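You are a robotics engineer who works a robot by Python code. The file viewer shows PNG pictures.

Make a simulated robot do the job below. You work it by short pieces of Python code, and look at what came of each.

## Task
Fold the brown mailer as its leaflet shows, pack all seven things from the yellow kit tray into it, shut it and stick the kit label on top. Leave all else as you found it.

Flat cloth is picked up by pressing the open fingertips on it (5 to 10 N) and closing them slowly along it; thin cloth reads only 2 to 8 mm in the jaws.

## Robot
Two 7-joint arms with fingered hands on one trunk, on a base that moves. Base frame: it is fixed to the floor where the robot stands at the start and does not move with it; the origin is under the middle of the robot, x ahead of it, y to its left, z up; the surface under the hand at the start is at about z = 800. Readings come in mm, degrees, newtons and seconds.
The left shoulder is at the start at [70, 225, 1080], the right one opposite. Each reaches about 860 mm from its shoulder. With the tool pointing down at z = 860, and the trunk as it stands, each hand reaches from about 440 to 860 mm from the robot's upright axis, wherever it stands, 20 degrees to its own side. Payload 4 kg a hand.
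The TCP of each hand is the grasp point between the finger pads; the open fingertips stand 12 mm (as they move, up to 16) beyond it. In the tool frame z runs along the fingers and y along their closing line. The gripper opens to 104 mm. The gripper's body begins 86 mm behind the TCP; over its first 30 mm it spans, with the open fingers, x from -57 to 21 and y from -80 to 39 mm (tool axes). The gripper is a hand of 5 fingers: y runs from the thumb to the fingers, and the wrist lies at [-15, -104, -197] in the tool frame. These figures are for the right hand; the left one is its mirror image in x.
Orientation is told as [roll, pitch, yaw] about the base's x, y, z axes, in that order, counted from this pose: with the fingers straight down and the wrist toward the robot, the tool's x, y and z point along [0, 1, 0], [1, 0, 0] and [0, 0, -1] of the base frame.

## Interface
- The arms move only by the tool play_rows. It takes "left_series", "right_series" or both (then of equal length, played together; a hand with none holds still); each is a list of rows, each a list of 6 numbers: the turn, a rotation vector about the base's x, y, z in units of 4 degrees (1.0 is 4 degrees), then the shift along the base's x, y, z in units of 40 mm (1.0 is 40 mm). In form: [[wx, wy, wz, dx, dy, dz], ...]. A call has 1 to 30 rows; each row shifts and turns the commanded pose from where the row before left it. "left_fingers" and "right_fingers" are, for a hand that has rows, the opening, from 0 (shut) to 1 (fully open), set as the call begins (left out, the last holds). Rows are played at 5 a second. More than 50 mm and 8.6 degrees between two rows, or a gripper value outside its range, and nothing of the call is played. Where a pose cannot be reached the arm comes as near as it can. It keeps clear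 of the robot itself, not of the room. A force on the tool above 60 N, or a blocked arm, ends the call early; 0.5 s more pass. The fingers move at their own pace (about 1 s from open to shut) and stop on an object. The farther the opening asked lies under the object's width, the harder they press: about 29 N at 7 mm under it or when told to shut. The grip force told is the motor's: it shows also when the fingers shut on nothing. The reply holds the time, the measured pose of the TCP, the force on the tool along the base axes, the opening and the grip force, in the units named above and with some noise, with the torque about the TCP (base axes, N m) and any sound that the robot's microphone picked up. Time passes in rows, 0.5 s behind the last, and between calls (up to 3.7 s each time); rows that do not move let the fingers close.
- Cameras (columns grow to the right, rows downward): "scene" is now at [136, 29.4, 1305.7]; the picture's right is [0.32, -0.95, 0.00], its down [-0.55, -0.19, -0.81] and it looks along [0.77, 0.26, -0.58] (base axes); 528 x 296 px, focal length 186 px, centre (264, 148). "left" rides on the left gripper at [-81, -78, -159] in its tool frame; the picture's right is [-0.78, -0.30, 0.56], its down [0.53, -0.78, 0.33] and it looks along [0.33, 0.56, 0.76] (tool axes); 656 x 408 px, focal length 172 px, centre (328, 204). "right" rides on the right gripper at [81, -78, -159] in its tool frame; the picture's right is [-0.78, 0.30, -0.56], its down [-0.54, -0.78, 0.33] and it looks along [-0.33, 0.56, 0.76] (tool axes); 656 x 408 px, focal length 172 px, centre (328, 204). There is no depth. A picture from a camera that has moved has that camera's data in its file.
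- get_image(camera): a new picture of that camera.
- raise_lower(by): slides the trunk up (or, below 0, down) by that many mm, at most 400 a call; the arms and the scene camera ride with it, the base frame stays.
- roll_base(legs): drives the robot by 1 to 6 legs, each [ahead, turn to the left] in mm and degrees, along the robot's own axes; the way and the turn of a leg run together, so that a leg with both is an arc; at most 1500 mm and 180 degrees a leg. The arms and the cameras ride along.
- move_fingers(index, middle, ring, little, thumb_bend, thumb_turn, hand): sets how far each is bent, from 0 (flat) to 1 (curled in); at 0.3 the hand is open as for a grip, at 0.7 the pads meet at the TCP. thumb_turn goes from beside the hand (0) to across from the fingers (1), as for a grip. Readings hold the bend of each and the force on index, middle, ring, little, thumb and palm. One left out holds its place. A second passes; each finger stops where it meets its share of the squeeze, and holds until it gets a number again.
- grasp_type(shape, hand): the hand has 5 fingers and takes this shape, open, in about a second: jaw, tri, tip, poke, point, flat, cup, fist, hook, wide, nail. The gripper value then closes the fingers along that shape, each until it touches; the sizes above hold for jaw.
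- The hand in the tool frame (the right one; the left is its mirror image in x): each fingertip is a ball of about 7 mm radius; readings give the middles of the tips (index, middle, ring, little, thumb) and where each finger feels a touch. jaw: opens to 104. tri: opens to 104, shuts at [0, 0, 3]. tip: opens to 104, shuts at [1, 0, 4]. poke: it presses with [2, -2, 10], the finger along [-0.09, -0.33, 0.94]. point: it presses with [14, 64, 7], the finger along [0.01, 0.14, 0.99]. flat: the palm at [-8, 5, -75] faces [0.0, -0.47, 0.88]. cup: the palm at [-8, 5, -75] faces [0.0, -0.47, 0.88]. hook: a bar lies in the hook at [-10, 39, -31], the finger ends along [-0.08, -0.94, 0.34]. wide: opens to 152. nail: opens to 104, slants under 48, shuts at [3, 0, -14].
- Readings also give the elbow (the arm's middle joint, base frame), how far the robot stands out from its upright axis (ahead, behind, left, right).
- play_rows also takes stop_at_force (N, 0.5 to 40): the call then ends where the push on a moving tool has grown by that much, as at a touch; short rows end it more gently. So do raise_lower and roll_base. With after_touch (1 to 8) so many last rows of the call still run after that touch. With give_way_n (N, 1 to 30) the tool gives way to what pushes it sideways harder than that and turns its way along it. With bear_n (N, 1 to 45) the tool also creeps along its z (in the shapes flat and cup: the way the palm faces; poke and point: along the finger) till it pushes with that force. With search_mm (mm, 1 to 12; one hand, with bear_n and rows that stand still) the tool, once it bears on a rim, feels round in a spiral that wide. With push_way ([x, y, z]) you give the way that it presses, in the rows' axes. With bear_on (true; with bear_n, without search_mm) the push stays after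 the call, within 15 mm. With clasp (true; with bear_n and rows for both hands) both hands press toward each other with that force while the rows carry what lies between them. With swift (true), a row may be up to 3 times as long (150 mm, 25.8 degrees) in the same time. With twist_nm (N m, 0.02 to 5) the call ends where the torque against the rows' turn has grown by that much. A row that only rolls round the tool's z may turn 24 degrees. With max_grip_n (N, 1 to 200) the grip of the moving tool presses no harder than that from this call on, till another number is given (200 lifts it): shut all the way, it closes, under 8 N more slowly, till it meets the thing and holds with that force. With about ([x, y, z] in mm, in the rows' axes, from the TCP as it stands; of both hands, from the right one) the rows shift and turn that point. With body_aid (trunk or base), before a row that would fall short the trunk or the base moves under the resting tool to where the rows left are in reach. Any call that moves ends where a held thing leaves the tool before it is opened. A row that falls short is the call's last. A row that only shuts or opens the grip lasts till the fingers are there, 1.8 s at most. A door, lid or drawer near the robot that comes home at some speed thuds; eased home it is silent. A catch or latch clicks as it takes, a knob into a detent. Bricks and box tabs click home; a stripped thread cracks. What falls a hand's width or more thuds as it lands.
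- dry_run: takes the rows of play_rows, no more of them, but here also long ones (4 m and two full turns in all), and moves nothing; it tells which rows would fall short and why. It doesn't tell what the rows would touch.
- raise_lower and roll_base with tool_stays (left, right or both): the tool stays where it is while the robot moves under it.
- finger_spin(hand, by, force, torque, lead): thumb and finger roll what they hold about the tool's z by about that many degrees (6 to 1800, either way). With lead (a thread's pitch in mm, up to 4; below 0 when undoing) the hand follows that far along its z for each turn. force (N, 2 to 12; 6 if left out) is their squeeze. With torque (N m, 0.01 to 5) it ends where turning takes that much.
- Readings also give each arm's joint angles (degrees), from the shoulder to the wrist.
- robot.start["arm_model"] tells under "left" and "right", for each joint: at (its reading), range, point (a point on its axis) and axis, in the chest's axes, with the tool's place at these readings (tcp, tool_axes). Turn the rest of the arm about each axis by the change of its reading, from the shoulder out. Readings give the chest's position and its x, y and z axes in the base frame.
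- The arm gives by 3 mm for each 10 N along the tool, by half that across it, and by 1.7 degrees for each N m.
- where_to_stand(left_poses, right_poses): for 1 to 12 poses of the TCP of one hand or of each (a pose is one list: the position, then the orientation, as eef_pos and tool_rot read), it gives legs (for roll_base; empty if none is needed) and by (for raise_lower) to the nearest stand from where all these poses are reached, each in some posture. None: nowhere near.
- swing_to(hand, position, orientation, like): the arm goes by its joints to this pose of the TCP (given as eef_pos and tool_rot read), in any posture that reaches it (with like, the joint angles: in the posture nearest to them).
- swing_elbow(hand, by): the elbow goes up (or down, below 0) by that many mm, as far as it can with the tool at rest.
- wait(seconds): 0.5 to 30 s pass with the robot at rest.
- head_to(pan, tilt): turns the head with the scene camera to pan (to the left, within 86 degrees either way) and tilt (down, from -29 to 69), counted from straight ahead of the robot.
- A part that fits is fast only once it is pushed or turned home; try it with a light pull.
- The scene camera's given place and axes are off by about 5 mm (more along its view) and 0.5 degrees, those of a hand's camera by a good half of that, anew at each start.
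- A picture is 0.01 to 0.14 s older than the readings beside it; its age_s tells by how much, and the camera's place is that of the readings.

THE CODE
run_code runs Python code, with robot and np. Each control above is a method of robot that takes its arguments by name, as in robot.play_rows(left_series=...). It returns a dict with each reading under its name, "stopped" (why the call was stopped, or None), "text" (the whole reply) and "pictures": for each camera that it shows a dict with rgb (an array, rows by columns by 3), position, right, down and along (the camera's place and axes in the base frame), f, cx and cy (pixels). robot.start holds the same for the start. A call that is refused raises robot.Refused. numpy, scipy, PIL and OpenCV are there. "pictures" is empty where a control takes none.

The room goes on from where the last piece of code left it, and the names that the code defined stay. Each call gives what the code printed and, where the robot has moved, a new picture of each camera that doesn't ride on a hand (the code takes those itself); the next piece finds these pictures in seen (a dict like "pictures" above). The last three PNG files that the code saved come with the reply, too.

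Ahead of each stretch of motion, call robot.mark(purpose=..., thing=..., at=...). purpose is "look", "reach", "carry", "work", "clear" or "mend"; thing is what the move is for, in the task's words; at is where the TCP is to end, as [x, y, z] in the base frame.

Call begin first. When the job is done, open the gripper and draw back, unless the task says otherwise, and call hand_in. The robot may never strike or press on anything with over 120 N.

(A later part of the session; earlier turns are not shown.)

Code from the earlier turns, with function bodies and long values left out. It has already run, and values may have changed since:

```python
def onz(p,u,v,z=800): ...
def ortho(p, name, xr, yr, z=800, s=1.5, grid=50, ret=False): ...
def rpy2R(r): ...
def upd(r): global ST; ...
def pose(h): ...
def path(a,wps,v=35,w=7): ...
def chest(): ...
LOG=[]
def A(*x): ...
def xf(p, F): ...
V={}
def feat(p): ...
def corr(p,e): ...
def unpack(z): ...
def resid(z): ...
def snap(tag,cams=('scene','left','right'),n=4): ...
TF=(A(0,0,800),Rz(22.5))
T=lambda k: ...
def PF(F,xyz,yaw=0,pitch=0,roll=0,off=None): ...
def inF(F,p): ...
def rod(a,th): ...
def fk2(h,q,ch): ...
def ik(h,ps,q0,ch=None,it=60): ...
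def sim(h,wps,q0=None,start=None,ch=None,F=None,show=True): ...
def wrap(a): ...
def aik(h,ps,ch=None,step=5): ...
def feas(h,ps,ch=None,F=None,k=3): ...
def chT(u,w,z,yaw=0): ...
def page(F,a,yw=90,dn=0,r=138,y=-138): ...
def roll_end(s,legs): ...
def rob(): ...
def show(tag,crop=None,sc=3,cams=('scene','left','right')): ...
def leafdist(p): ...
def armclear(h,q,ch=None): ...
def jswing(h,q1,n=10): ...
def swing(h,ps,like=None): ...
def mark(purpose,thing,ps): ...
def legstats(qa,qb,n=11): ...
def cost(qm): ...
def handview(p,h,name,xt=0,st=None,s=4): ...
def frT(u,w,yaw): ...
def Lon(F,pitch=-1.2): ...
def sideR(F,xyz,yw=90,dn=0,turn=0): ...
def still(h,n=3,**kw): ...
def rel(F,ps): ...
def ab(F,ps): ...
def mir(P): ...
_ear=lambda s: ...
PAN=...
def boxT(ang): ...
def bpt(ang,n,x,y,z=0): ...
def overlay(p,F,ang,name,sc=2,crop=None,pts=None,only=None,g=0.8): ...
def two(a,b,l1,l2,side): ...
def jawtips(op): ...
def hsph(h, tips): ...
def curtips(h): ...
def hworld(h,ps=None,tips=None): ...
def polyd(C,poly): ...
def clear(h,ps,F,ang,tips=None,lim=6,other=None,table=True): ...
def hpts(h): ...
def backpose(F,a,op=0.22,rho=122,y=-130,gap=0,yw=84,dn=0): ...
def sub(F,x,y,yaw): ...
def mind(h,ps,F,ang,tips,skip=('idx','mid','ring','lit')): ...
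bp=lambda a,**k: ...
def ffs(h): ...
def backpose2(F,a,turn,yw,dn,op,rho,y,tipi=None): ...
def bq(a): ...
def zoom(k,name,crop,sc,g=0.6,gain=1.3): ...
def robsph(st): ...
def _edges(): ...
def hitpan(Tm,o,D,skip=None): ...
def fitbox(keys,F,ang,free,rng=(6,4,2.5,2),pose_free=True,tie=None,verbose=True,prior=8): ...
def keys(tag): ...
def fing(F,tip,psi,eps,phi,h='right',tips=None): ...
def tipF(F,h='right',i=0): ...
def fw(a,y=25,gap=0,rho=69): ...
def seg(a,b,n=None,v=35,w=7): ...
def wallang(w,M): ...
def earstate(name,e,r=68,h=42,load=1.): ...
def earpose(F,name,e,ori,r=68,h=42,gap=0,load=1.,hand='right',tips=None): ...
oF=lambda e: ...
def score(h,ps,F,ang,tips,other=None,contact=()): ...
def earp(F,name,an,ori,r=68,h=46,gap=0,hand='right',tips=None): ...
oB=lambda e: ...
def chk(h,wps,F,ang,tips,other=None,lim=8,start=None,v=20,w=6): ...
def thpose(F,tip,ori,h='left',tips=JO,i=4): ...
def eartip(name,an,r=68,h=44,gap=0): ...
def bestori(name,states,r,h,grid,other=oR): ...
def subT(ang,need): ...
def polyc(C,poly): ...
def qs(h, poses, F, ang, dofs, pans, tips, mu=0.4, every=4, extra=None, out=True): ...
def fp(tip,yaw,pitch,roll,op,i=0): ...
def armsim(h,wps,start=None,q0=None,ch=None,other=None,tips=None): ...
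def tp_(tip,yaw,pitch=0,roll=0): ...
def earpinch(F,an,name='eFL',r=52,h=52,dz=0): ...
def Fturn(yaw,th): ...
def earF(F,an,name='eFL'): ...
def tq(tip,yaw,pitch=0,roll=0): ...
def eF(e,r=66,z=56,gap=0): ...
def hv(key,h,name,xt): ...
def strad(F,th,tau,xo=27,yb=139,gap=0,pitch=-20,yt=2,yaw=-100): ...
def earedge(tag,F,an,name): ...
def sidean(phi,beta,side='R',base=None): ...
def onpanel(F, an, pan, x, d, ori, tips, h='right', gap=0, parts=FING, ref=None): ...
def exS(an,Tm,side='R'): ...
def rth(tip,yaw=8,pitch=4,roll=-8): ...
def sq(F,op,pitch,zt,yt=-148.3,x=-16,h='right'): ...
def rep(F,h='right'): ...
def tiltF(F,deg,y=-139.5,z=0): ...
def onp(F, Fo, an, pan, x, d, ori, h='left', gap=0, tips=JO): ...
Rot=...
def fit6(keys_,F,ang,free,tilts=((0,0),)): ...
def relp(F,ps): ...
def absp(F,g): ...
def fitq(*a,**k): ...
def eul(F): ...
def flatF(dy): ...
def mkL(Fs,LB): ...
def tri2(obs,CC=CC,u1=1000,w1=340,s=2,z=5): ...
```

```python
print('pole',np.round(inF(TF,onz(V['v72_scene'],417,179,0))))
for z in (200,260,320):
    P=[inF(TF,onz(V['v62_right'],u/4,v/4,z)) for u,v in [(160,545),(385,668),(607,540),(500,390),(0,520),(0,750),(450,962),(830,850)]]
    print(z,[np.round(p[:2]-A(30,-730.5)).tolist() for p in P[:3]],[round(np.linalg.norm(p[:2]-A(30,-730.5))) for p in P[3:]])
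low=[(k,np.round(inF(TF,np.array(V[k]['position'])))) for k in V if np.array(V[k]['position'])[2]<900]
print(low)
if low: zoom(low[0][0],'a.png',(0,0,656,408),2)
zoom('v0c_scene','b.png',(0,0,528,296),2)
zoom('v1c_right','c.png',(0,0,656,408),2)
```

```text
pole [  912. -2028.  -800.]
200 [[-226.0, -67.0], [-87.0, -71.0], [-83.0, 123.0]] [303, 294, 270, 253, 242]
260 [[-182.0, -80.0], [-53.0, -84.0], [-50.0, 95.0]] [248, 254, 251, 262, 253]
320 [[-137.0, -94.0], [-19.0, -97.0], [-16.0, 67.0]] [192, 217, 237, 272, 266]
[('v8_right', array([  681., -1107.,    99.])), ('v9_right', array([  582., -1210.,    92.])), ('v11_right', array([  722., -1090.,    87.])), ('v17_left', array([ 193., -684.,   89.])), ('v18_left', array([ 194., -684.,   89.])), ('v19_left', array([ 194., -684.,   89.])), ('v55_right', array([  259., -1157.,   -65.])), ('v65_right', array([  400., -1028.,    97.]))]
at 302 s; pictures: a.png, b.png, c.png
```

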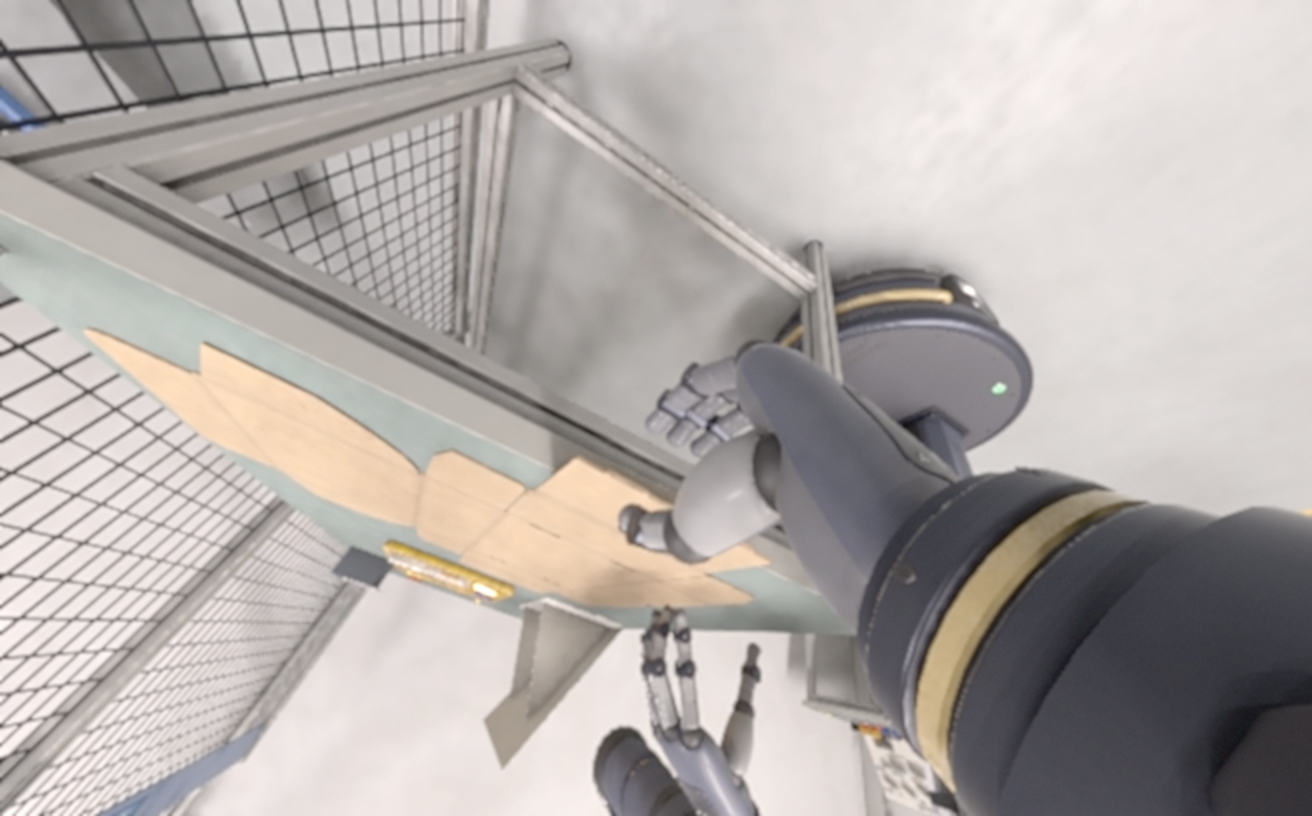

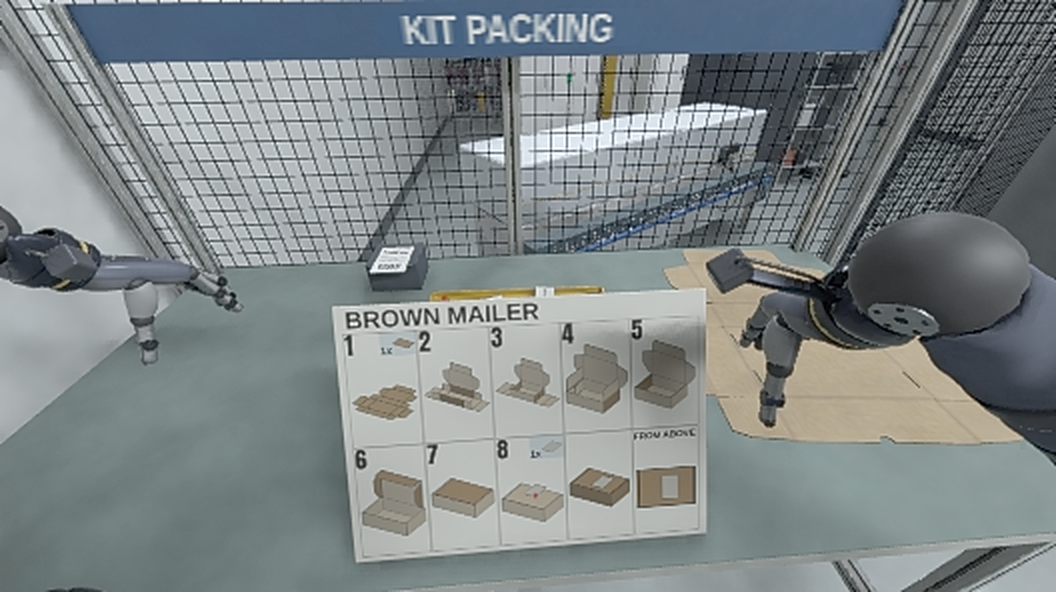

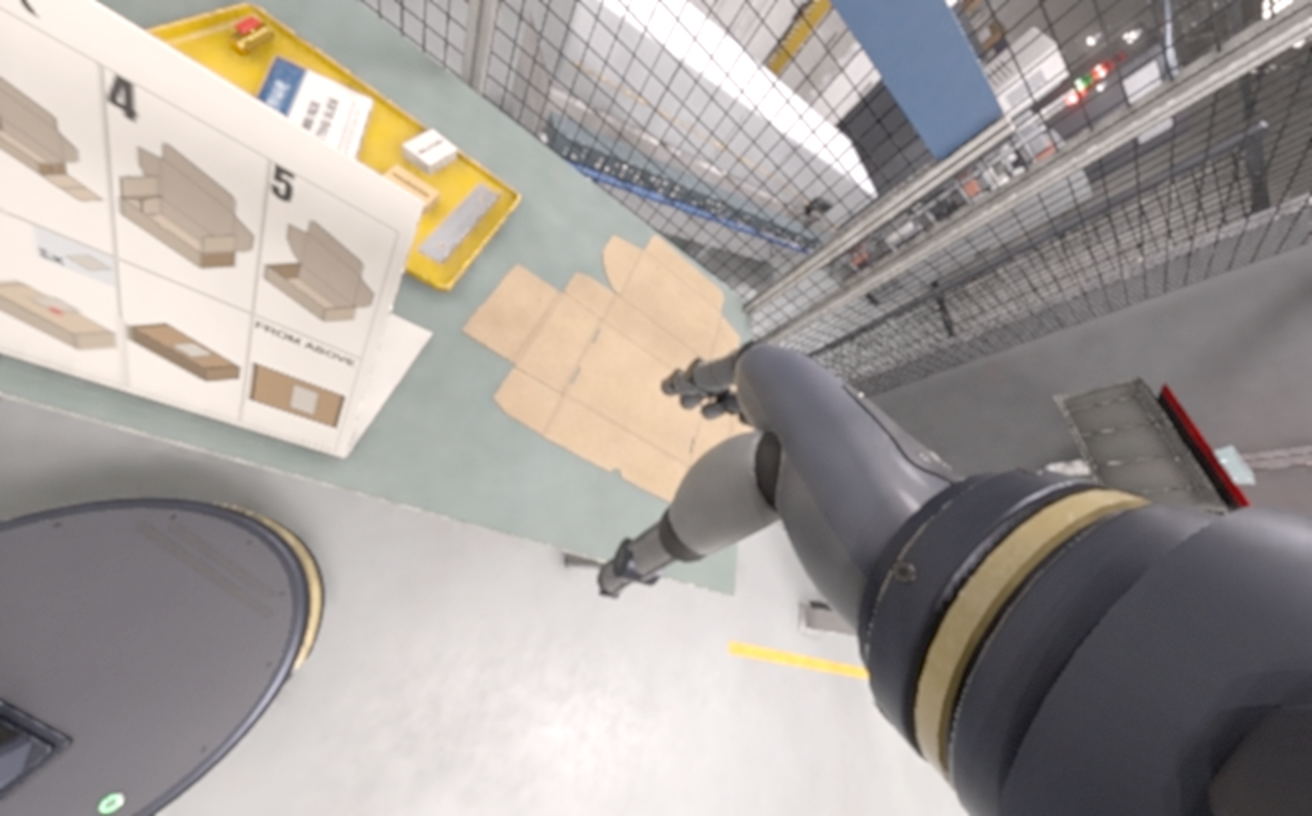

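```python
zoom('v55_right','a.png',(0,0,656,408),2)
zoom('v8_right','b.png',(220,280,340,400),8)
```

```text
at 302 s; pictures: a.png, b.png
```

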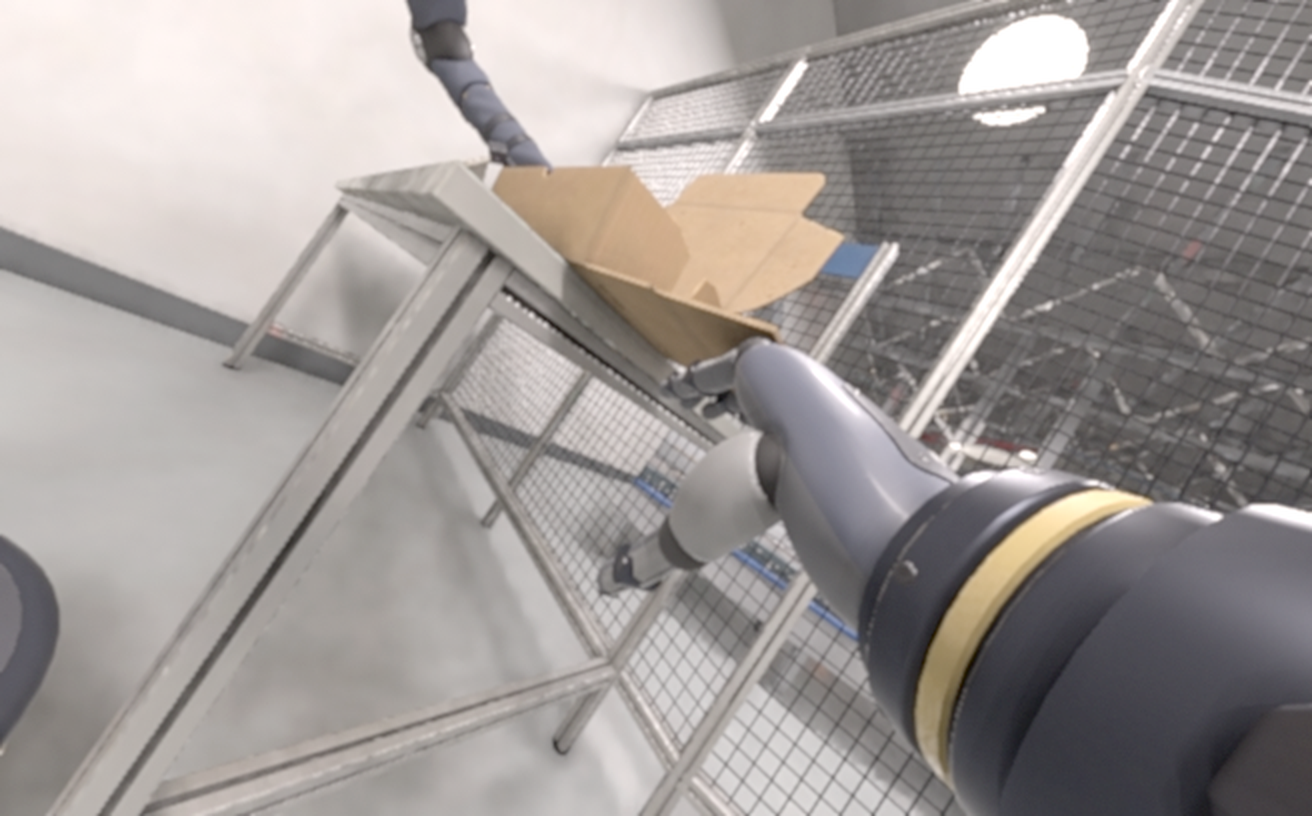

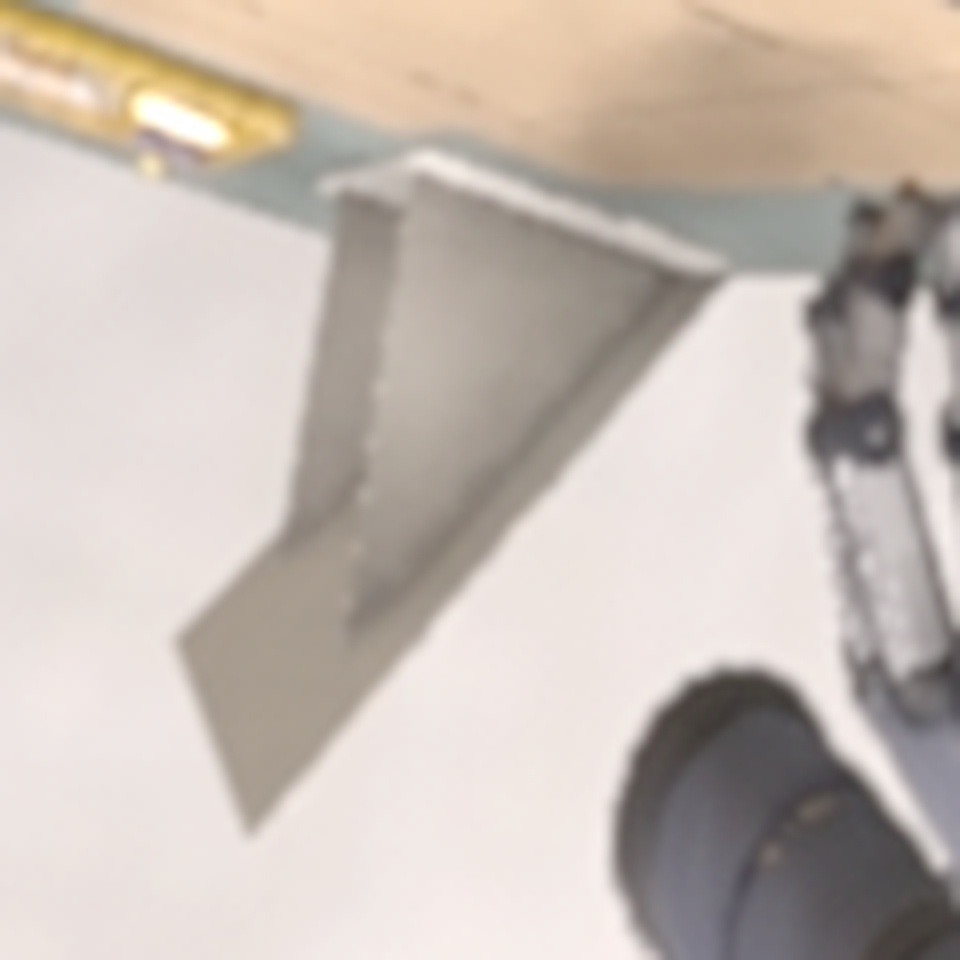

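```python
zoom('v0c_left','a.png',(0,0,656,408),2)
ortho(xf(V['v0c_left'],TF),'b.png',(800,1100),(120,400),z=70,s=3,grid=25)
ortho(xf(V['v68_scene'],TF),'c.png',(800,1100),(120,400),z=70,s=3,grid=25)
s=aik('left',pose('left'));print(type(s),len(s),s[0])
print(np.round(inF(TF,np.array(V['v68_scene']['position']))),np.round(inF(TF,np.array(V['v0c_scene']['position']))))
```

```text
2.27176135800613), array([  10.36,   21.51,   -7.13,  101.25, -111.23,   92.73,  110.61]), array([ 310.95, -291.83,  909.93]), array([ 604.67, -229.08,  989.5 ])), (np.float64(26.013541250779866), array([ 11.  ,  25.21, -10.69, 101.25,  71.82, -88.99, -68.05]), array([ 305.56, -274.02,  918.4 ]), array([ 604.67, -229.08,  989.5 ])), (np.float64(26.013541250779895), array([  11.  ,   25.21,  -10.69,  101.25, -108.18,   88.99,  111.95]), array([ 305.56, -274.02,  918.4 ]), array([ 604.67, -229.08,  989.5 ])), (np.float64(29.820589618048686), array([ 11.91,  28.87, -14.41, 101.25,  74.8 , -85.18, -66.9 ]), array([ 301.31, -256.59,  928.2 ]), array([ 604.67, -229.08,  989.5 ])), (np.float64(29.8205896180487), array([  11.91,   28.87,  -14.41,  101.25, -105.2 ,   85.18,  113.1 ]), array([ 301.31, -256.59,  928.2 ]), array([ 604.67, -229.08,  989.5 ])), (np.float64(33.68128760261568), array([ 13.14,  32.47, -18.35, 101.25,  77.72, -81.32, -65.95]), array([ 298.23, -239.67,  939.24]), array([ 604.67, -229.08,  989.5 ])), (np.float64(33.68128760261567), array([  13.14,   32.47,  -18.35,  101.25, -102.28,   81.32,  114.05]), array([ 298.23, -239.67,  939.24]), array([ 604.67, -229.08,  989.5 ])), (np.float64(37.58487867611403), array([ 14.73,  35.99, -22.55, 101.25,  80.62, -77.42, -65.19]), array([ 296.35, -223.37,  951.44]), array([ 604.67, -229.08,  989.5 ])), (np.float64(37.584878676114045), array([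 14.73,  35.99, -22.55, 101.25, -99.38,  77.42, 114.81]), array([ 296.35, -223.37,  951.44]), array([ 604.67, -229.08,  989.5 ])), (np.float64(41.52116482239457), array([ 16.71,  39.39, -27.07, 101.25,  83.51, -73.48, -64.63]), array([ 295.68, -207.84,  964.71]), array([ 604.67, -229.08,  989.5 ])), (np.float64(41.52116482239455), array([ 16.71,  39.39, -27.07, 101.25, -96.49,  73.48, 115.37]), array([ 295.68, -207.84,  964.71]), array([ 604.67, -229.08,  989.5 ])), (np.float64(45.48018988280995), array([ 19.16,  42.65, -31.99, 101.25,  86.43, -69.52, -64.26]), array([ 296.22, -193.18,  978.95]), array([ 604.67, -229.08,  989.5 ])), (np.float64(45.48018988280995), array([ 19.16,  42.65, -31.99, 101.25, -93.57,  69.52, 115.74]), array([ 296.22, -193.18,  978.95]), array([ 604.67, -229.08,  989.5 ])), (np.float64(49.45189216721502), array([ 22.14,  45.74, -37.37, 101.25,  89.4 , -65.55, -64.1 ]), array([ 297.97, -179.52,  994.05]), array([ 604.67, -229.08,  989.5 ])), (np.float64(49.45189216721502), array([ 22.14,  45.74, -37.37, 101.25, -90.6 ,  65.55, 115.9 ]), array([ 297.97, -179.52,  994.05]), array([ 604.67, -229.08,  989.5 ])), (np.float64(53.425700900246284), array([ 25.71,  48.6 , -43.3 , 101.25,  92.47, -61.57, -64.17]), array([ 300.92, -166.94, 1009.89]), array([ 604.67, -229.08,  989.5 ])), (np.float64(53.425700900246284), array([ 25.71,  48.6 , -43.3 , 101.25, -87.53,  61.57, 115.83]), array([ 300.92, -166.94, 1009.89]), array([ 604.67, -229.08,  989.5 ])), (np.float64(57.390040291437955), array([ 29.94,  51.18, -49.84, 101.25,  95.67, -57.61, -64.5 ]), array([ 305.04, -155.55, 1026.36]), array([ 604.67, -229.08,  989.5 ])), (np.float64(56.500496164998594), array([ 29.94,  51.18, -49.84, 101.25, -84.33,  57.61, 115.5 ]), array([ 305.04, -155.55, 1026.36]), array([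 604.67, -229.08,  989.5 ])), (np.float64(61.33168892789723), array([ 34.86,  53.41, -57.05, 101.25,  99.05, -53.67, -65.12]), array([ 310.31, -145.44, 1043.32]), array([ 604.67, -229.08,  989.5 ])), (np.float64(57.116993811838995), array([ 34.86,  53.41, -57.05, 101.25, -80.95,  53.67, 114.88]), array([ 310.31, -145.44, 1043.32]), array([ 604.67, -229.08,  989.5 ])), (np.float64(61.324289071954524), array([ 40.49,  55.23, -64.92, 101.25, 102.68, -49.77, -66.07]), array([ 316.68, -136.67, 1060.66]), array([ 604.67, -229.08,  989.5 ])), (np.float64(58.07099475148976), array([ 40.49,  55.23, -64.92, 101.25, -77.32,  49.77, 113.93]), array([ 316.68, -136.67, 1060.66]), array([ 604.67, -229.08,  989.5 ])), (np.float64(57.379428630533766), array([ 46.74,  56.57, -73.41, 101.25, 106.62, -45.92, -67.43]), array([ 324.1 , -129.33, 1078.23]), array([ 604.67, -229.08,  989.5 ])), (np.float64(59.42653163443009), array([ 46.74,  56.57, -73.41, 101.25, -73.38,  45.92, 112.57]), array([ 324.1 , -129.33, 1078.23]), array([ 604.67, -229.08,  989.5 ])), (np.float64(53.01979186123157), array([ 53.47,  57.36, -82.36, 101.25, 110.98, -42.16, -69.27]), array([ 332.52, -123.46, 1095.9 ]), array([ 604.67, -229.08,  989.5 ])), (np.float64(61.26877433638788), array([ 53.47,  57.36, -82.36, 101.25, -69.02,  42.16, 110.73]), array([ 332.52, -123.46, 1095.9 ]), array([ 604.67, -229.08,  989.5 ])), (np.float64(48.12331218373936), array([ 60.43,  57.56, -91.54, 101.25, 115.88, -38.51, -71.71]), array([ 341.88, -119.11, 1113.55]), array([ 604.67, -229.08,  989.5 ])), (np.float64(55.45624629633389), array([ 60.43,  57.56, -91.54, 101.25, -64.12,  38.51, 108.29]), array([ 341.88, -119.11, 1113.55]), array([ 604.67, -229.08,  989.5 ])), (np.float64(42.53550266180065), array([  67.35,   57.16, -100.68,  101.25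,  121.46,  -35.02,  -74.9 ]), array([ 352.09, -116.31, 1131.03]), array([ 604.67, -229.08,  989.5 ])), (np.float64(46.32310878662564), array([  67.35,   57.16, -100.68,  101.25,  -58.54,   35.02,  105.1 ]), array([ 352.09, -116.31, 1131.03]), array([ 604.67, -229.08,  989.5 ])), (np.float64(36.0661453064194), array([  73.94,   56.18, -109.49,  101.25,  127.93,  -31.75,  -79.01]), array([ 363.1 , -115.08, 1148.21]), array([ 604.67, -229.08,  989.5 ])), (np.float64(37.50576668149829), array([  73.94,   56.18, -109.49,  101.25,  -52.07,   31.75,  100.99]), array([ 363.1 , -115.08, 1148.21]), array([ 604.67, -229.08,  989.5 ])), (np.float64(28.496623056829094), array([  79.99,   54.67, -117.79,  101.25,  135.5 ,  -28.78,  -84.25]), array([ 374.8 , -115.44, 1164.97]), array([ 604.67, -229.08,  989.5 ])), (np.float64(29.209946130102637), array([  79.99,   54.67, -117.79,  101.25,  -44.5 ,   28.78,   95.75]), array([ 374.8 , -115.44, 1164.97]), array([ 604.67, -229.08,  989.5 ])), (np.float64(19.613942048964986), array([  85.39,   52.71, -125.45,  101.25,  144.39,  -26.22,  -90.85]), array([ 387.12, -117.37, 1181.17]), array([ 604.67, -229.08,  989.5 ])), (np.float64(21.55391045262617), array([  85.39,   52.71, -125.45,  101.25,  -35.61,   26.22,   89.15]), array([ 387.12, -117.37, 1181.17]), array([ 604.67, -229.08,  989.5 ])), (np.float64(9.294748750145004), array([  90.08,   50.35, -132.43,  101.25,  154.71,  -24.2 ,  -98.89]), array([ 399.95, -120.88, 1196.69]), array([ 604.67, -229.08,  989.5 ])), (np.float64(14.573558577111072), array([  90.08,   50.35, -132.43,  101.25,  -25.29,   24.2 ,   81.11]), array([ 399.95, -120.88, 1196.69]), array([ 604.67, -229.08,  989.5 ])), (np.float64(8.24475475136748), array([  94.08,   47.67, -138.76,  101.25,  -13.65,   22.87,   71.72]),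 array([ 413.2 , -125.92, 1211.41]), array([ 604.67, -229.08,  989.5 ])), (np.float64(2.5084156993589772), array([  97.44,   44.73, -144.49,  101.25,   -1.14,   22.36,   61.45]), array([ 426.78, -132.46, 1225.22]), array([ 604.67, -229.08,  989.5 ])), (np.float64(0.5774913531442678), array([ 97.13, -22.42, 143.94, 101.25, 104.67,  84.49,   7.76]), array([ 614.1 , -422.67, 1232.33]), array([ 604.67, -229.08,  989.5 ])), (np.float64(2.0283299684496683), array([  11.48,   -0.85,   12.76,  101.25,   47.4 , -112.97,  -82.2 ]), array([ 364.33, -398.83,  889.66]), array([ 604.67, -229.08,  989.5 ])), (np.float64(2.0283299684496683), array([  11.48,   -0.85,   12.76,  101.25, -132.6 ,  112.97,   97.8 ]), array([ 364.33, -398.83,  889.66]), array([ 604.67, -229.08,  989.5 ])), (np.float64(5.047543181940085), array([  10.75,    2.83,    9.47,  101.25,   51.45, -109.95,  -79.42]), array([ 353.25, -381.66,  889.24]), array([ 604.67, -229.08,  989.5 ])), (np.float64(5.047543181940114), array([  10.75,    2.83,    9.47,  101.25, -128.55,  109.95,  100.58]), array([ 353.25, -381.66,  889.24]), array([ 604.67, -229.08,  989.5 ]))]
[ 154. -730.  610.] [137. -23. 505.]
at 302 s; pictures: a.png, b.png, c.png
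```

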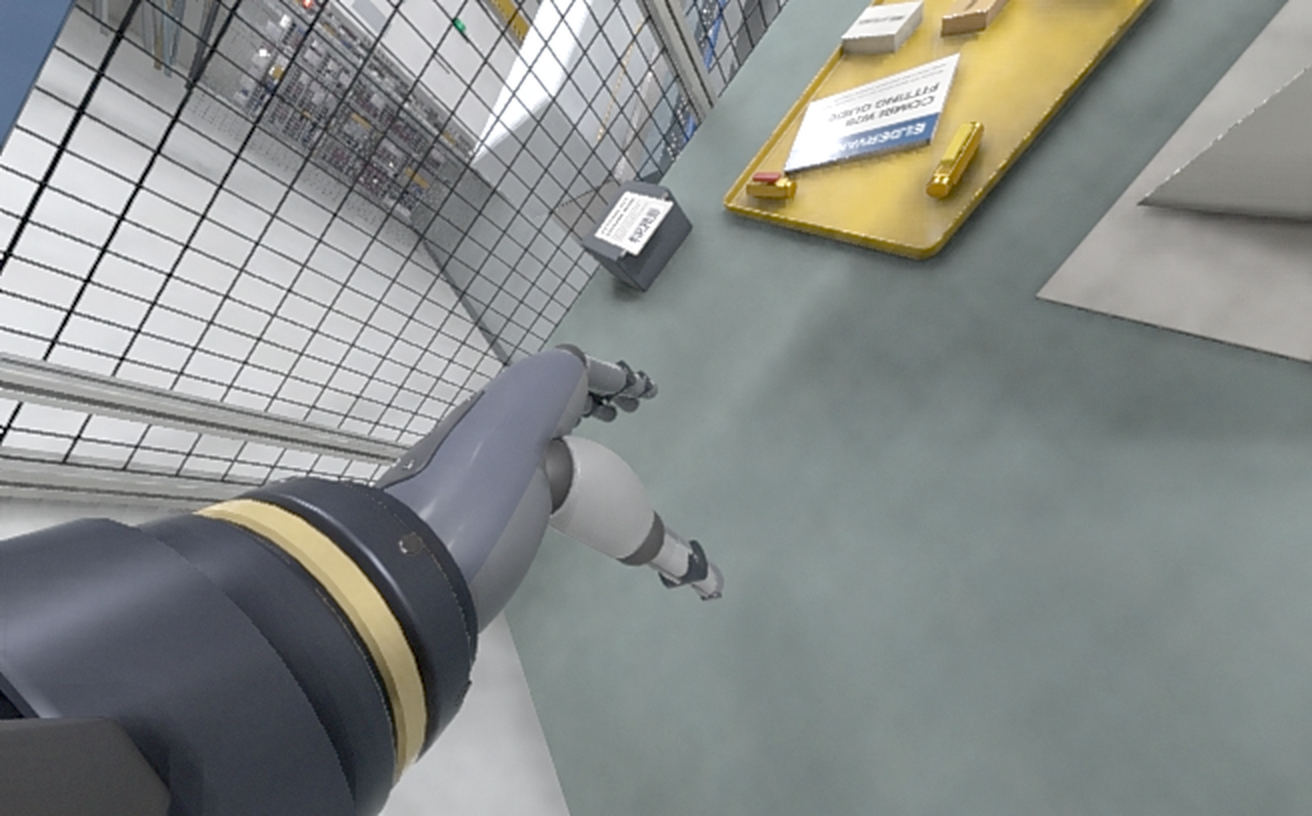

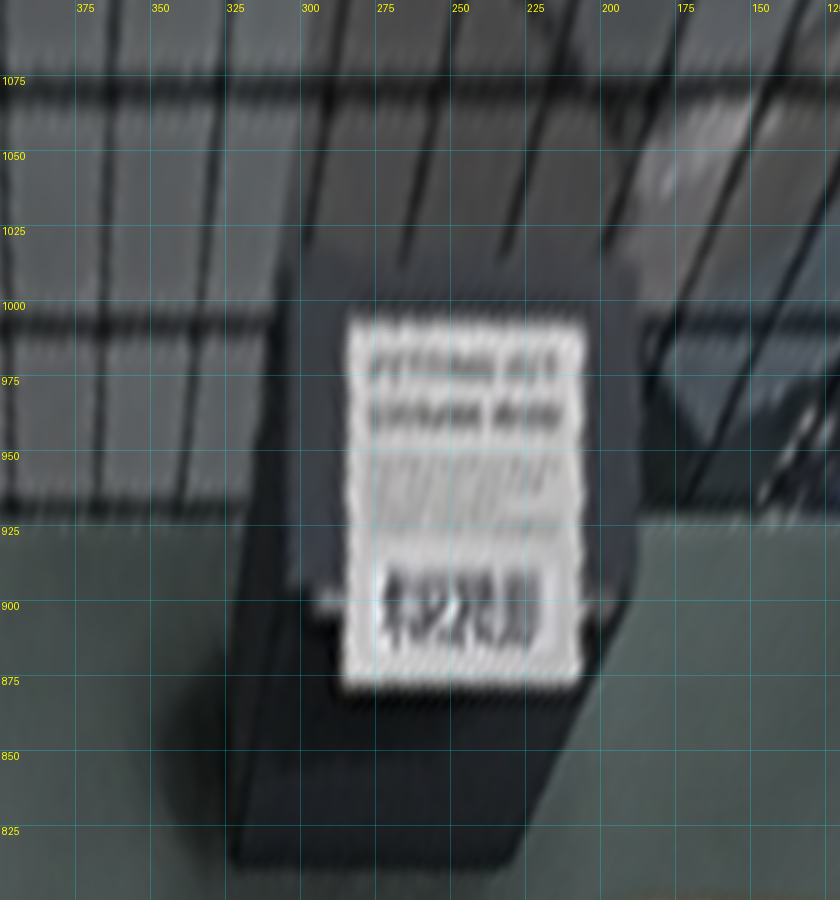

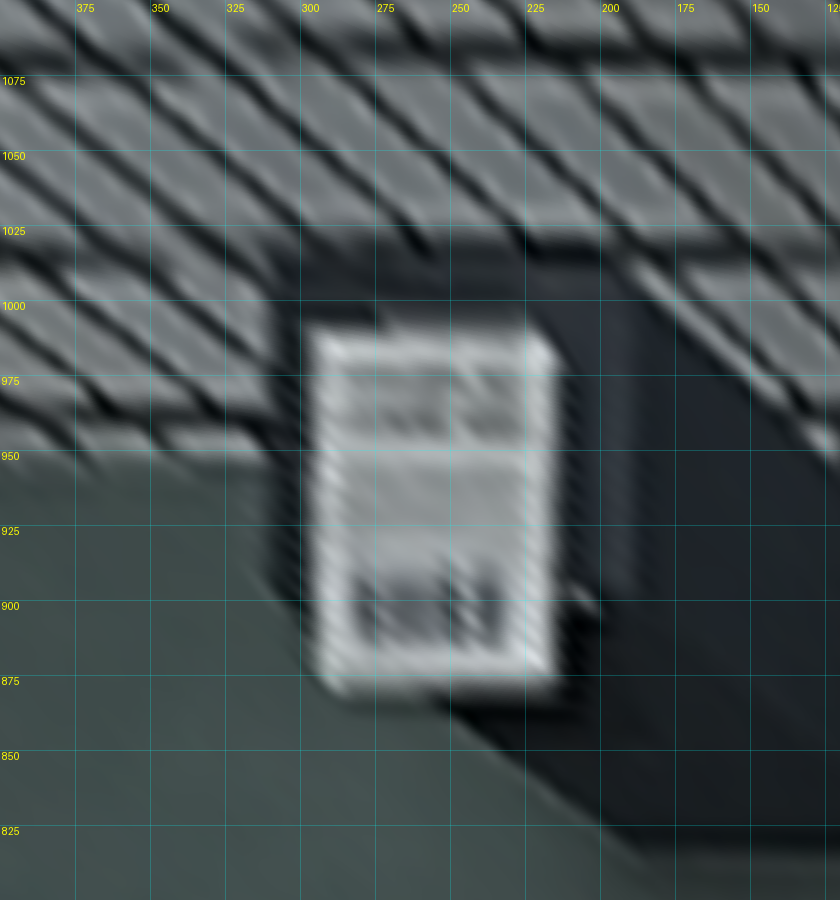

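```python
def TP(u,w,z,yaw,pitch=0,roll=0): return PF(TF,(u,w,z),yaw,pitch,roll)
def best(h,ps,ch,mm=8):
    s=aik(h,ps,ch,step=10)[1]
    out=[]
    for m,q,el,wr in s:
        if m<mm or q[5]>5: continue
        out.append((armclear(h,q,ch)[0],m,inF(TF,el)[2],q))
    return out
s=aik('left',pose('left'));print(type(s[0]),s[0] if not isinstance(s[0],list) else len(s[0]))
```

```text
<class 'list'> 55
at 302 s; pictures: none, as the robot has not moved
```

```python
def best(h,ps,ch,mm=8):
    out=[]
    for m,q,el,wr in aik(h,ps,ch,step=10)[0]:
        if m<mm or q[5]>5: continue
        out.append((armclear(h,q,ch)[0],m,inF(TF,el)[2],q))
    return out
def summ(o):
    if not o: return '   none      '
    g=[x for x in o if x[0]>=30]
    if not g: return 'max %4.0f     '%max(x[0] for x in o)
    return 'z%3.0f-%3.0f c%3.0f'%(min(x[2] for x in g),max(x[2] for x in g),max(x[0] for x in g))
KP={'red+93':TP(813,122,14,93),'red-87':TP(813,122,14,-87),'yel+96':TP(634,68,14,96),'yel-84':TP(634,68,14,-84),'yel+6':TP(634,68,14,6,8),'blue75':TP(644,-118,14,75),'blue-105':TP(644,-118,14,-105),'brown':TP(723,-117,14,-3),'white83':TP(819,-102,14,83),'white-97':TP(819,-102,14,-97),'brk89':TP(735,-192,12,89),'brk-91':TP(735,-192,12,-91),'bk109':TP(757,21,8,109),'bk-71':TP(757,21,8,-71),'lab0':TP(875,248,74,0,-58),'lab30':TP(875,248,74,30,-58)}
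cands=[(190,-220,560,-38),(190,-220,620,-38),(190,-150,580,-45),(190,-280,540,-38),(190,-150,520,-45),(190,-200,580,-25)]
print(' '*9,[c for c in cands])
for k,ps in KP.items():
    print('%-9s'%k,' | '.join(summ(best('left',ps,chT(*c))) for c in cands))
for nm,xyz,yaw in [('box-90',(0,0,20),-90),('box0',(0,0,20),0),('box90',(0,0,20),90),('boxR0',(20,-80,20),0),('boxR-90',(20,-70,20),-90),('boxR90',(20,-70,20),90)]:
    row=[]
    for c in cands:
        a=np.radians(c[3]);Fb=frT(c[0]+500*np.cos(a),c[1]+500*np.sin(a),c[3]);row.append(summ(best('left',PF(Fb,xyz,yaw),chT(*c))))
    print('%-9s'%nm,' | '.join(row))
```

```text
[(190, -220, 560, -38), (190, -220, 620, -38), (190, -150, 580, -45), (190, -280, 540, -38), (190, -150, 520, -45), (190, -200, 580, -25)]
red+93    z298-486 c207 | z330-492 c220 | z307-495 c226 | z277-474 c189 | z285-473 c183 | z332-470 c195
red-87       none       |    none       | z328-452 c193 |    none       | z301-419 c137 |    none      
yel+96    z380-404 c 91 | z385-424 c 87 | z375-487 c107 | z322-431 c 98 | z370-370 c 62 | z378-378 c 36
yel-84    z440-516 c 68 | z335-479 c 62 | z433-433 c 41 | max    4      | max   -8      | z327-466 c 64
yel+6     z321-520 c 36 | z524-524 c 33 | z498-507 c 36 | z292-317 c 36 | max   28      | max   29     
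blue75    z339-339 c 60 | z359-377 c 59 | z325-325 c 57 | z350-350 c 52 | z442-442 c 82 | z342-342 c 51
blue-105  z369-464 c103 | z365-481 c103 | z344-467 c103 | z379-475 c103 | z339-470 c104 | z361-472 c103
brown     z366-472 c 96 | z401-496 c 97 | z349-469 c 99 | z370-470 c 90 | z332-455 c 98 | z356-467 c 94
white83   z308-471 c204 | z328-476 c218 | z296-473 c218 | z301-463 c190 | z298-442 c165 | z317-447 c181
white-97  z290-430 c168 | z353-463 c209 | z298-442 c187 | z282-430 c164 | z275-423 c157 | z324-418 c154
brk89     z318-340 c 98 | z334-380 c118 | z318-336 c 97 | z339-339 c 93 | max  -42      | z326-390 c126
brk-91    z332-443 c164 | z351-501 c164 | z337-485 c165 | z304-451 c164 | z317-452 c164 | z351-460 c159
bk109     z327-422 c158 | z342-441 c169 | z321-428 c160 | z304-425 c165 | z320-415 c143 | z337-450 c164
bk-71     z302-499 c166 | z335-496 c166 | z308-501 c166 | z284-485 c159 | z269-495 c166 | z333-437 c164
lab0         none       |    none       | z356-365 c 73 |    none       | z378-378 c109 |    none      
lab30     z294-361 c 43 |    none       | z301-372 c 55 | z279-279 c 30 | z264-383 c 87 | z319-361 c 50
box-90    z306-436 c159 | z343-433 c137 | z312-439 c135 | z289-433 c168 | z273-429 c137 | z324-439 c125
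box0      z322-442 c108 | z362-454 c103 | z357-446 c 76 | z287-438 c156 | z325-435 c 79 | z357-446 c 58
box90        none       |    none       |    none       | z336-358 c103 | z332-376 c 80 |    none      
boxR0     z320-440 c138 | z357-447 c131 | z352-442 c108 | z306-437 c164 | z316-434 c112 | z370-442 c 80
boxR-90   z320-414 c139 |    none       | z343-416 c114 | z300-410 c144 | z296-406 c128 | z336-416 c119
boxR90       none       |    none       |    none       |    none       |    none       |    none
at 302 s; pictures: none, as the robot has not moved
```

```python
def chof(e): return (A(*e['chest position']),np.array(e['chest axes']).T)
print(np.round(chest()[1],2),np.round(chof(ST)[1],2))
for h in ('left','right'):
    print(h)
    for a,b in zip(LOG[:-1],LOG[1:]):
        try:
            pa=(A(*a[h+'_eef_pos']),rpy2R(a[h+'_tool_rot']));pb=(A(*b[h+'_eef_pos']),rpy2R(b[h+'_tool_rot']))
            if np.linalg.norm(A(*a['robot x, y, heading'])-A(*b['robot x, y, heading']))>5: continue
            d=np.linalg.norm(pa[0]-pb[0]);an=np.degrees(Rot.from_matrix(pa[1].T@pb[1]).magnitude())
            if d<60 and an<20: continue
            q=np.array(a[h+'_joint angles'],float);ch=chof(b)
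            for s in path(pa,[pb],v=30,w=6): q,e,Pj=ik(h,s,q,ch)
            el=A(*b[h+'_elbow'])
            print(' t%5.0f d%4.0f a%4.0f pred-z %4.0f act-z %4.0f (from %4.0f) diff %4.0f'%(b['time'],d,an,Pj[3][2]-ch[0][2],el[2]-ch[0][2],a[h+'_elbow'][2]-a['chest position'][2],np.linalg.norm(el-Pj[3])),np.round(b[h+'_joint angles']).astype(int),round(b['chest position'][2]))
        except Exception as ex: pass
```

```text
[[ 0.93 -0.37 -0.  ]
 [ 0.37  0.93 -0.  ]
 [ 0.    0.    1.  ]] [[ 0.93 -0.37 -0.  ]
 [ 0.37  0.93 -0.  ]
 [ 0.    0.    1.  ]]
left
 t    4 d 169 a   0 pred-z -105 act-z -107 (from -105) diff    4 [-22  68  64  96  79 -94 -14] 1247
 t    7 d 343 a  15 pred-z   87 act-z   82 (from -107) diff    7 [-28 106  42 126  88 -60  36] 1253
 t   28 d 185 a   1 pred-z  165 act-z  165 (from   83) diff    2 [-50 144  48 115  76 -45  70] 1252
 t   31 d 145 a  48 pred-z   10 act-z  -31 (from  165) diff   41 [ 17  85 -18 127  77 -43  69] 1251
 t   34 d 247 a  48 pred-z -206 act-z -117 (from  -31) diff  105 [ 60  47 -85 106  34 -56  58] 1251
 t   41 d 226 a   6 pred-z -207 act-z -222 (from -122) diff   22 [ 45  21 -87 117   8 -90  81] 1208
 t   89 d 111 a  28 pred-z -200 act-z -203 (from -223) diff    4 [  36   45 -104  129  -26  -61   81] 1210
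 t  104 d 155 a  52 pred-z   37 act-z -121 (from -207) diff  179 [ 64  35 -89 103  76 -48 -17] 1209
 t  162 d 241 a  73 pred-z  -99 act-z -103 (from -136) diff    4 [ 63  49 -77  99  52 -62  44] 1211
 t  165 d 128 a  22 pred-z  -93 act-z  -93 (from -113) diff    3 [ 57  61 -82 126  38 -54  47] 1210
 t  168 d 119 a  24 pred-z -145 act-z -157 (from  -93) diff   14 [ 50  45 -80 113  17 -44  39] 1209
 t  172 d 195 a  20 pred-z  -76 act-z  -77 (from -158) diff    2 [ 45  74 -84 136  36 -28  32] 1210
 t  176 d 128 a  34 pred-z  -23 act-z -152 (from  -77) diff  165 [ 43  54 -79 115 125 -18 -63] 1209
 t  179 d 145 a  57 pred-z  -49 act-z  -64 (from -152) diff   20 [  76   55 -128  131  157   59  -73] 1210
 t  184 d  26 a  30 pred-z  -18 act-z  -17 (from  -66) diff    2 [  89   56 -134  125  156   33  -87] 1210
 t  186 d  59 a  70 pred-z   66 act-z   35 (from  -17) diff   39 [ 101   37 -132  108  124  -21  -89] 1210
 t  189 d  64 a  21 pred-z   48 act-z   16 (from   36) diff   40 [  96   40 -127  110  119  -33  -67] 1208
 t  195 d  81 a  51 pred-z -121 act-z -136 (from   17) diff   18 [ 51  53 -87 112 141 -20 -78] 1208
 t  199 d 176 a  42 pred-z  -61 act-z  -55 (from -136) diff    8 [  81   29 -108   61  140  -71  -64] 1208
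 t  202 d  68 a  17 pred-z  -32 act-z  -36 (from  -55) diff    3 [  84   44 -114   95  122  -42  -56] 1209
 t  207 d  69 a  36 pred-z -113 act-z -128 (from  -36) diff   16 [ 63  31 -84  52 149 -82 -80] 1208
 t  277 d 282 a  52 pred-z -111 act-z -235 (from -139) diff  159 [-36  30  37 106 127 -74 -89] 1210
 t  283 d 129 a   3 pred-z -255 act-z -260 (from -235) diff    6 [-23  33  19 114 112 -58 -76] 1210
 t  288 d 109 a  38 pred-z -250 act-z -249 (from -260) diff    3 [ 13  39 -18 102  98 -76 -68] 1208
right
 t    4 d 168 a   0 pred-z  -44 act-z  -54 (from  -57) diff   12 [  76   34  -52  121   55 -112   66] 1247
 t    7 d 175 a  15 pred-z  -48 act-z  -27 (from  -54) diff   21 [ 66  74 -43 126  78 -83  33] 1253
 t   48 d 343 a 131 pred-z -194 act-z -193 (from  -30) diff    5 [ 42  37 -47  54 106 -70  88] 1208
 t   57 d 205 a   5 pred-z -173 act-z -173 (from -201) diff    2 [ 27  55 -41  65 114 -75  76] 1208
 t   70 d 241 a  12 pred-z -188 act-z -187 (from -163) diff    3 [ 49  26 -48  36 107 -66  86] 1208
 t   74 d 195 a  73 pred-z -265 act-z -266 (from -187) diff    6 [  2  37 -12  99 115 -30  30] 1208
 t   77 d  99 a  23 pred-z -306 act-z -304 (from -266) diff    2 [-14  20   4 104 126 -47  -9] 1208
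 t   95 d 215 a  93 pred-z -293 act-z -299 (from -220) diff   11 [ -2  25   0  86 122 -83 -54] 1209
 t   98 d 149 a  67 pred-z -282 act-z -276 (from -299) diff    6 [  2  33  -8  94 124 -44  16] 1208
 t  100 d 107 a   4 pred-z -253 act-z -252 (from -276) diff    3 [  2  40   0  85 131 -54  16] 1209
 t  114 d 433 a  73 pred-z -230 act-z -224 (from -255) diff   31 [-50  12   5 103 116 -51 -89] 1210
 t  117 d 122 a  16 pred-z -181 act-z -184 (from -224) diff   10 [-52  34   4 134  76 -32 -32] 1210
 t  122 d 126 a  28 pred-z -300 act-z -308 (from -185) diff   14 [ -8  23 -22 130  41 -74  -8] 1209
 t  127 d 245 a  10 pred-z -184 act-z -160 (from -308) diff   35 [-48  48  18 116 102 -50 -56] 1209
 t  130 d 123 a  28 pred-z -185 act-z -187 (from -160) diff    3 [  4  56 -21 118  85 -70 -31] 1209
 t  136 d 227 a  22 pred-z -187 act-z -187 (from -207) diff    2 [ 45  34 -30  44  89 -89 -62] 1209
 t  139 d 129 a   7 pred-z -214 act-z -213 (from -187) diff    2 [ 32  38 -31  87  83 -81 -32] 1209
 t  142 d 163 a  13 pred-z -135 act-z -134 (from -213) diff    4 [ 23  63 -19 111  89 -83 -21] 1209
 t  146 d 242 a  53 pred-z  -93 act-z -174 (from -134) diff   92 [  53   30  -86  138   24 -115   86] 1208
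 t  224 d  62 a  11 pred-z -148 act-z -152 (from -190) diff    4 [  56   37  -82  140   30 -106   74] 1209
 t  232 d  70 a   3 pred-z -163 act-z -160 (from -152) diff    9 [ 54  35 -84 128  25 -95  73] 1210
 t  239 d 272 a  79 pred-z -131 act-z -293 (from -160) diff  234 [  -1   27   10   49  124  -91 -122] 1210
 t  246 d 209 a  28 pred-z -246 act-z -244 (from -293) diff    7 [  8  41  -1  86 122 -89 -86] 1209
 t  250 d  76 a   9 pred-z -247 act-z -250 (from -244) diff    5 [ 17  37 -11  91 113 -86 -77] 1209
 t  277 d  29 a  23 pred-z -267 act-z -270 (from -245) diff    3 [ 18  31 -22  82 105 -83 -91] 1210
 t  283 d   9 a  22 pred-z -250 act-z -252 (from -270) diff    3 [ 24  33 -32  94  86 -80 -70] 1210
 t  285 d  10 a  21 pred-z -238 act-z -240 (from -252) diff    5 [ 33  30 -43  98  69 -88 -52] 1209
at 302 s; pictures: none, as the robot has not moved
```

```python
import time
RNG={h:np.array(robot.start['arm_model'][h]['range']) for h in ('left','right')}
print(RNG['left'].tolist())
def step_ik(h,s,q,ch,it=3):
    for _ in range(it):
        p,R,Pj,Ax=fk2(h,q,ch);Pj=np.array(Pj);Ax=np.array(Ax)
        e=np.r_[(s[0]-p)/1000,Rot.from_matrix(s[1]@R.T).as_rotvec()]
        J=np.r_[np.cross(Ax,(p-Pj)/1000).T,Ax.T]
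        q=q+np.degrees(J.T@np.linalg.solve(J@J.T+1e-5*np.eye(6),e))
    return q,np.linalg.norm(e[:3])*1000
def seqsim(h,wps,q,ch,names=None,show=False,v=35,w=9):
    a=wps[0];M=999;C=999;worst=None
    for j,b in enumerate(wps[1:]):
        m=999;c=999;mj=0
        for i,s in enumerate(path(a,[b[:2]],v=v,w=w)):
            q,e=step_ik(h,s,q,ch)
            mg=np.minimum(q-RNG[h][:,0],RNG[h][:,1]-q);mg[3]=min(q[3]-15,144-q[3]+10)
            if e>5: mg[3]=-50
            if mg.min()<m: m=mg.min();mj=mg.argmin()+1
            if i%2==0: c=min(c,armclear(h,q,ch)[0])
        c=min(c,armclear(h,q,ch)[0])
        if show: print('%-9s'%(names[j+1] if names else j),'mg %3.0f(j%d) leaf %3.0f'%(m,mj,c),np.round(q).astype(int),np.round(inF(TF,fk2(h,q,ch)[2][3])).astype(int))
        if m<M: worst=(names[j+1] if names else j,mj)
        M=min(M,m);C=min(C,c);a=b[:2]
        if M<-30 and not show: break
    return M,C,worst,q
def up(ps,z): return (A(ps[0][0],ps[0][1],800+z),ps[1])
def packseq(Fb,yel=-174,red=-87):
    items=[('bk',TP(757,21,8,-71),PF(Fb,(3,30,10),0)),('brk',TP(735,-192,12,-91),PF(Fb,(40,5,20),0,-5)),('blue',TP(644,-118,14,-105),PF(Fb,(-20,-70,14),-90,-8)),('yel',TP(634,68,14,yel),PF(Fb,(-20,-26,22),-90)),('red',TP(813,122,14,red),PF(Fb,(-20,16,22),-90)),('white',TP(819,-102,14,-97),PF(Fb,(-20,68,22),-90)),('brown',TP(723,-117,14,-3),PF(Fb,(-20,68,44),-90))]
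    W=[PF(Fb,(-15,135,14),-90,-10)];N=['start'];W.append(up(W[0],125));N.append('up')
    for n,g,p in items:
        W+=[up(g,110),g,up(g,130),up(p,130),p,up(p,125)];N+=[n+' pre',n,n+' up',n+' over',n+' put',n+' out']
    return W,N
def starts(h,ps,ch,dzs):
    sol=[s for s in aik(h,ps,ch,step=10)[0] if s[1][5]<0 and s[0]>10 and abs(s[1][4])<164]
    return [min(sol,key=lambda s:abs(s[2][2]-ch[0][2]-dz))[1] for dz in dzs] if sol else []
t0=time.time()
c=(200,-180,570,-30);Fb=frT(570,-500,-40);W,N=packseq(Fb);ch=chT(*c)
q0=starts('left',W[0],ch,[-170])[0]
print(seqsim('left',W,q0,ch,N,show=True)[:3],time.time()-t0)
```

```text
[[-66.0, 170.0], [-23.0, 147.0], [-147.0, 147.0], [2.0, 144.0], [-164.0, 164.0], [-115.0, 115.0], [-172.0, 172.0]]
up        mg  15(j5) leaf 138 [  74   28 -116   75  147  -38  -94] [690 -44 481]
bk pre    mg  11(j5) leaf 129 [  73   84 -124   92  153  -19  -92] [575 240 545]
bk        mg -24(j5) leaf 144 [  46   70 -108   74  188  -20 -126] [603 198 476]
bk up     mg -18(j5) leaf 142 [  88   87 -135   95  145  -20  -84] [565 248 555]
bk over   mg -59(j5) leaf  44 [ 100  -19 -152   92  223   41  -40] [ 582 -274  605]
bk put    mg -57(j5) leaf  78 [  78  -21 -160   70  217   39  -40] [ 568 -274  487]
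bk out    mg -59(j5) leaf  88 [  99  -19 -153   91  223   41  -40] [ 581 -276  601]
brk pre   mg -48(j5) leaf  59 [  77   58 -122   94  118  -17  -55] [666 124 517]
brk       mg  30(j3) leaf 144 [  55   50 -105   76  129  -17  -75] [650  99 435]
brk up    mg  22(j3) leaf 142 [  82   59 -125   97  117  -17  -52] [666 129 533]
brk over  mg -62(j5) leaf  68 [ 102  -37 -168   83  226   31  -22] [ 499 -324  608]
brk put   mg -61(j5) leaf 102 [  78  -35 -179   62  225   31  -27] [ 505 -313  494]
brk out   mg -61(j5) leaf 117 [ 102  -37 -170   82  225   30  -21] [ 496 -325  603]
blue pre  mg -50(j3) leaf  17 [ 100   16 -197  108   94   51  -11] [692 -96 608]
blue      mg -47(j3) leaf  76 [  83   17 -191   91   97   50  -11] [691 -91 514]
blue up   mg -51(j3) leaf  73 [ 104   15 -198  111   93   50  -10] [689 -96 629]
blue over mg -47(j3) leaf  35 [  95  -29 -174   68   79   39   40] [ 540 -305  578]
blue put  mg -39(j3) leaf 103 [  69  -28 -186   39   71   41   48] [ 526 -286  446]
blue out  mg -35(j3) leaf 127 [  95  -30 -174   67   79   39   40] [ 539 -306  573]
yel pre   mg -64(j3) leaf  55 [  94   17 -211   96   44   52  -38] [697 -85 577]
yel       mg -61(j3) leaf 128 [  78   19 -204   79   47   52  -34] [689 -69 487]
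yel up    mg -66(j3) leaf 102 [  98   16 -213   99   43   52  -38] [696 -87 595]
yel over  mg -63(j3) leaf  60 [ 100  -32 -179   72   78   39   43] [ 528 -311  597]
yel put   mg -41(j3) leaf 119 [  76  -30 -188   50   72   37   47] [ 532 -297  483]
yel out   mg -37(j3) leaf 121 [  99  -32 -179   72   78   39   43] [ 528 -311  592]
red pre   mg -62(j3) leaf  61 [  86   42 -208   59   75   73   24] [691  62 535]
red       mg -57(j3) leaf 168 [  58   43 -194   32   81   73   33] [653  80 426]
red up    mg -63(j3) leaf 198 [  91   43 -210   63   73   72   24] [693  62 556]
red over  mg -63(j3) leaf  75 [ 100  -27 -179   76   77   40   38] [ 553 -296  604]
red put   mg -39(j3) leaf 102 [  79  -25 -186   55   73   38   41] [ 555 -285  492]
red out   mg -36(j3) leaf 103 [  99  -27 -179   75   77   40   38] [ 553 -296  599]
white pre mg -53(j3) leaf  89 [  94   21 -200   72   76   58   27] [700 -67 573]
white     mg -50(j3) leaf 204 [  75   22 -194   51   78   58   31] [686 -56 471]
white up  mg -54(j3) leaf 224 [  98   20 -201   75   75   58   27] [699 -68 592]
white over mg -52(j3) leaf  98 [ 101  -21 -181   79   76   42   33] [ 578 -277  608]
white put mg -39(j3) leaf  96 [  80  -20 -186   58   73   41   36] [ 581 -267  498]
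white out mg -37(j3) leaf  98 [ 100  -21 -181   78   76   42   33] [ 578 -277  603]
brown pre mg -36(j3) leaf  43 [ 101   12 -183  117  191   53    6] [ 686 -120  610]
brown     mg -35(j3) leaf  90 [  84   12 -180  100  191   53    6] [ 682 -123  514]
brown up  mg -36(j3) leaf  91 [ 104   12 -183  120  191   53    5] [ 683 -117  631]
brown over mg -36(j3) leaf  46 [ 100  -15 -172   79   64   35   37] [ 604 -253  608]
brown put mg -29(j3) leaf  96 [  85  -15 -176   64   63   36   38] [ 603 -253  521]
brown out mg -27(j3) leaf  98 [  99  -15 -172   78   65   35   37] [ 605 -254  603]
(np.float64(-65.66956941291588), np.float64(16.527280578144108), ('yel up', np.int64(3))) 0.893153190612793
at 302 s; pictures: none, as the robot has not moved
```

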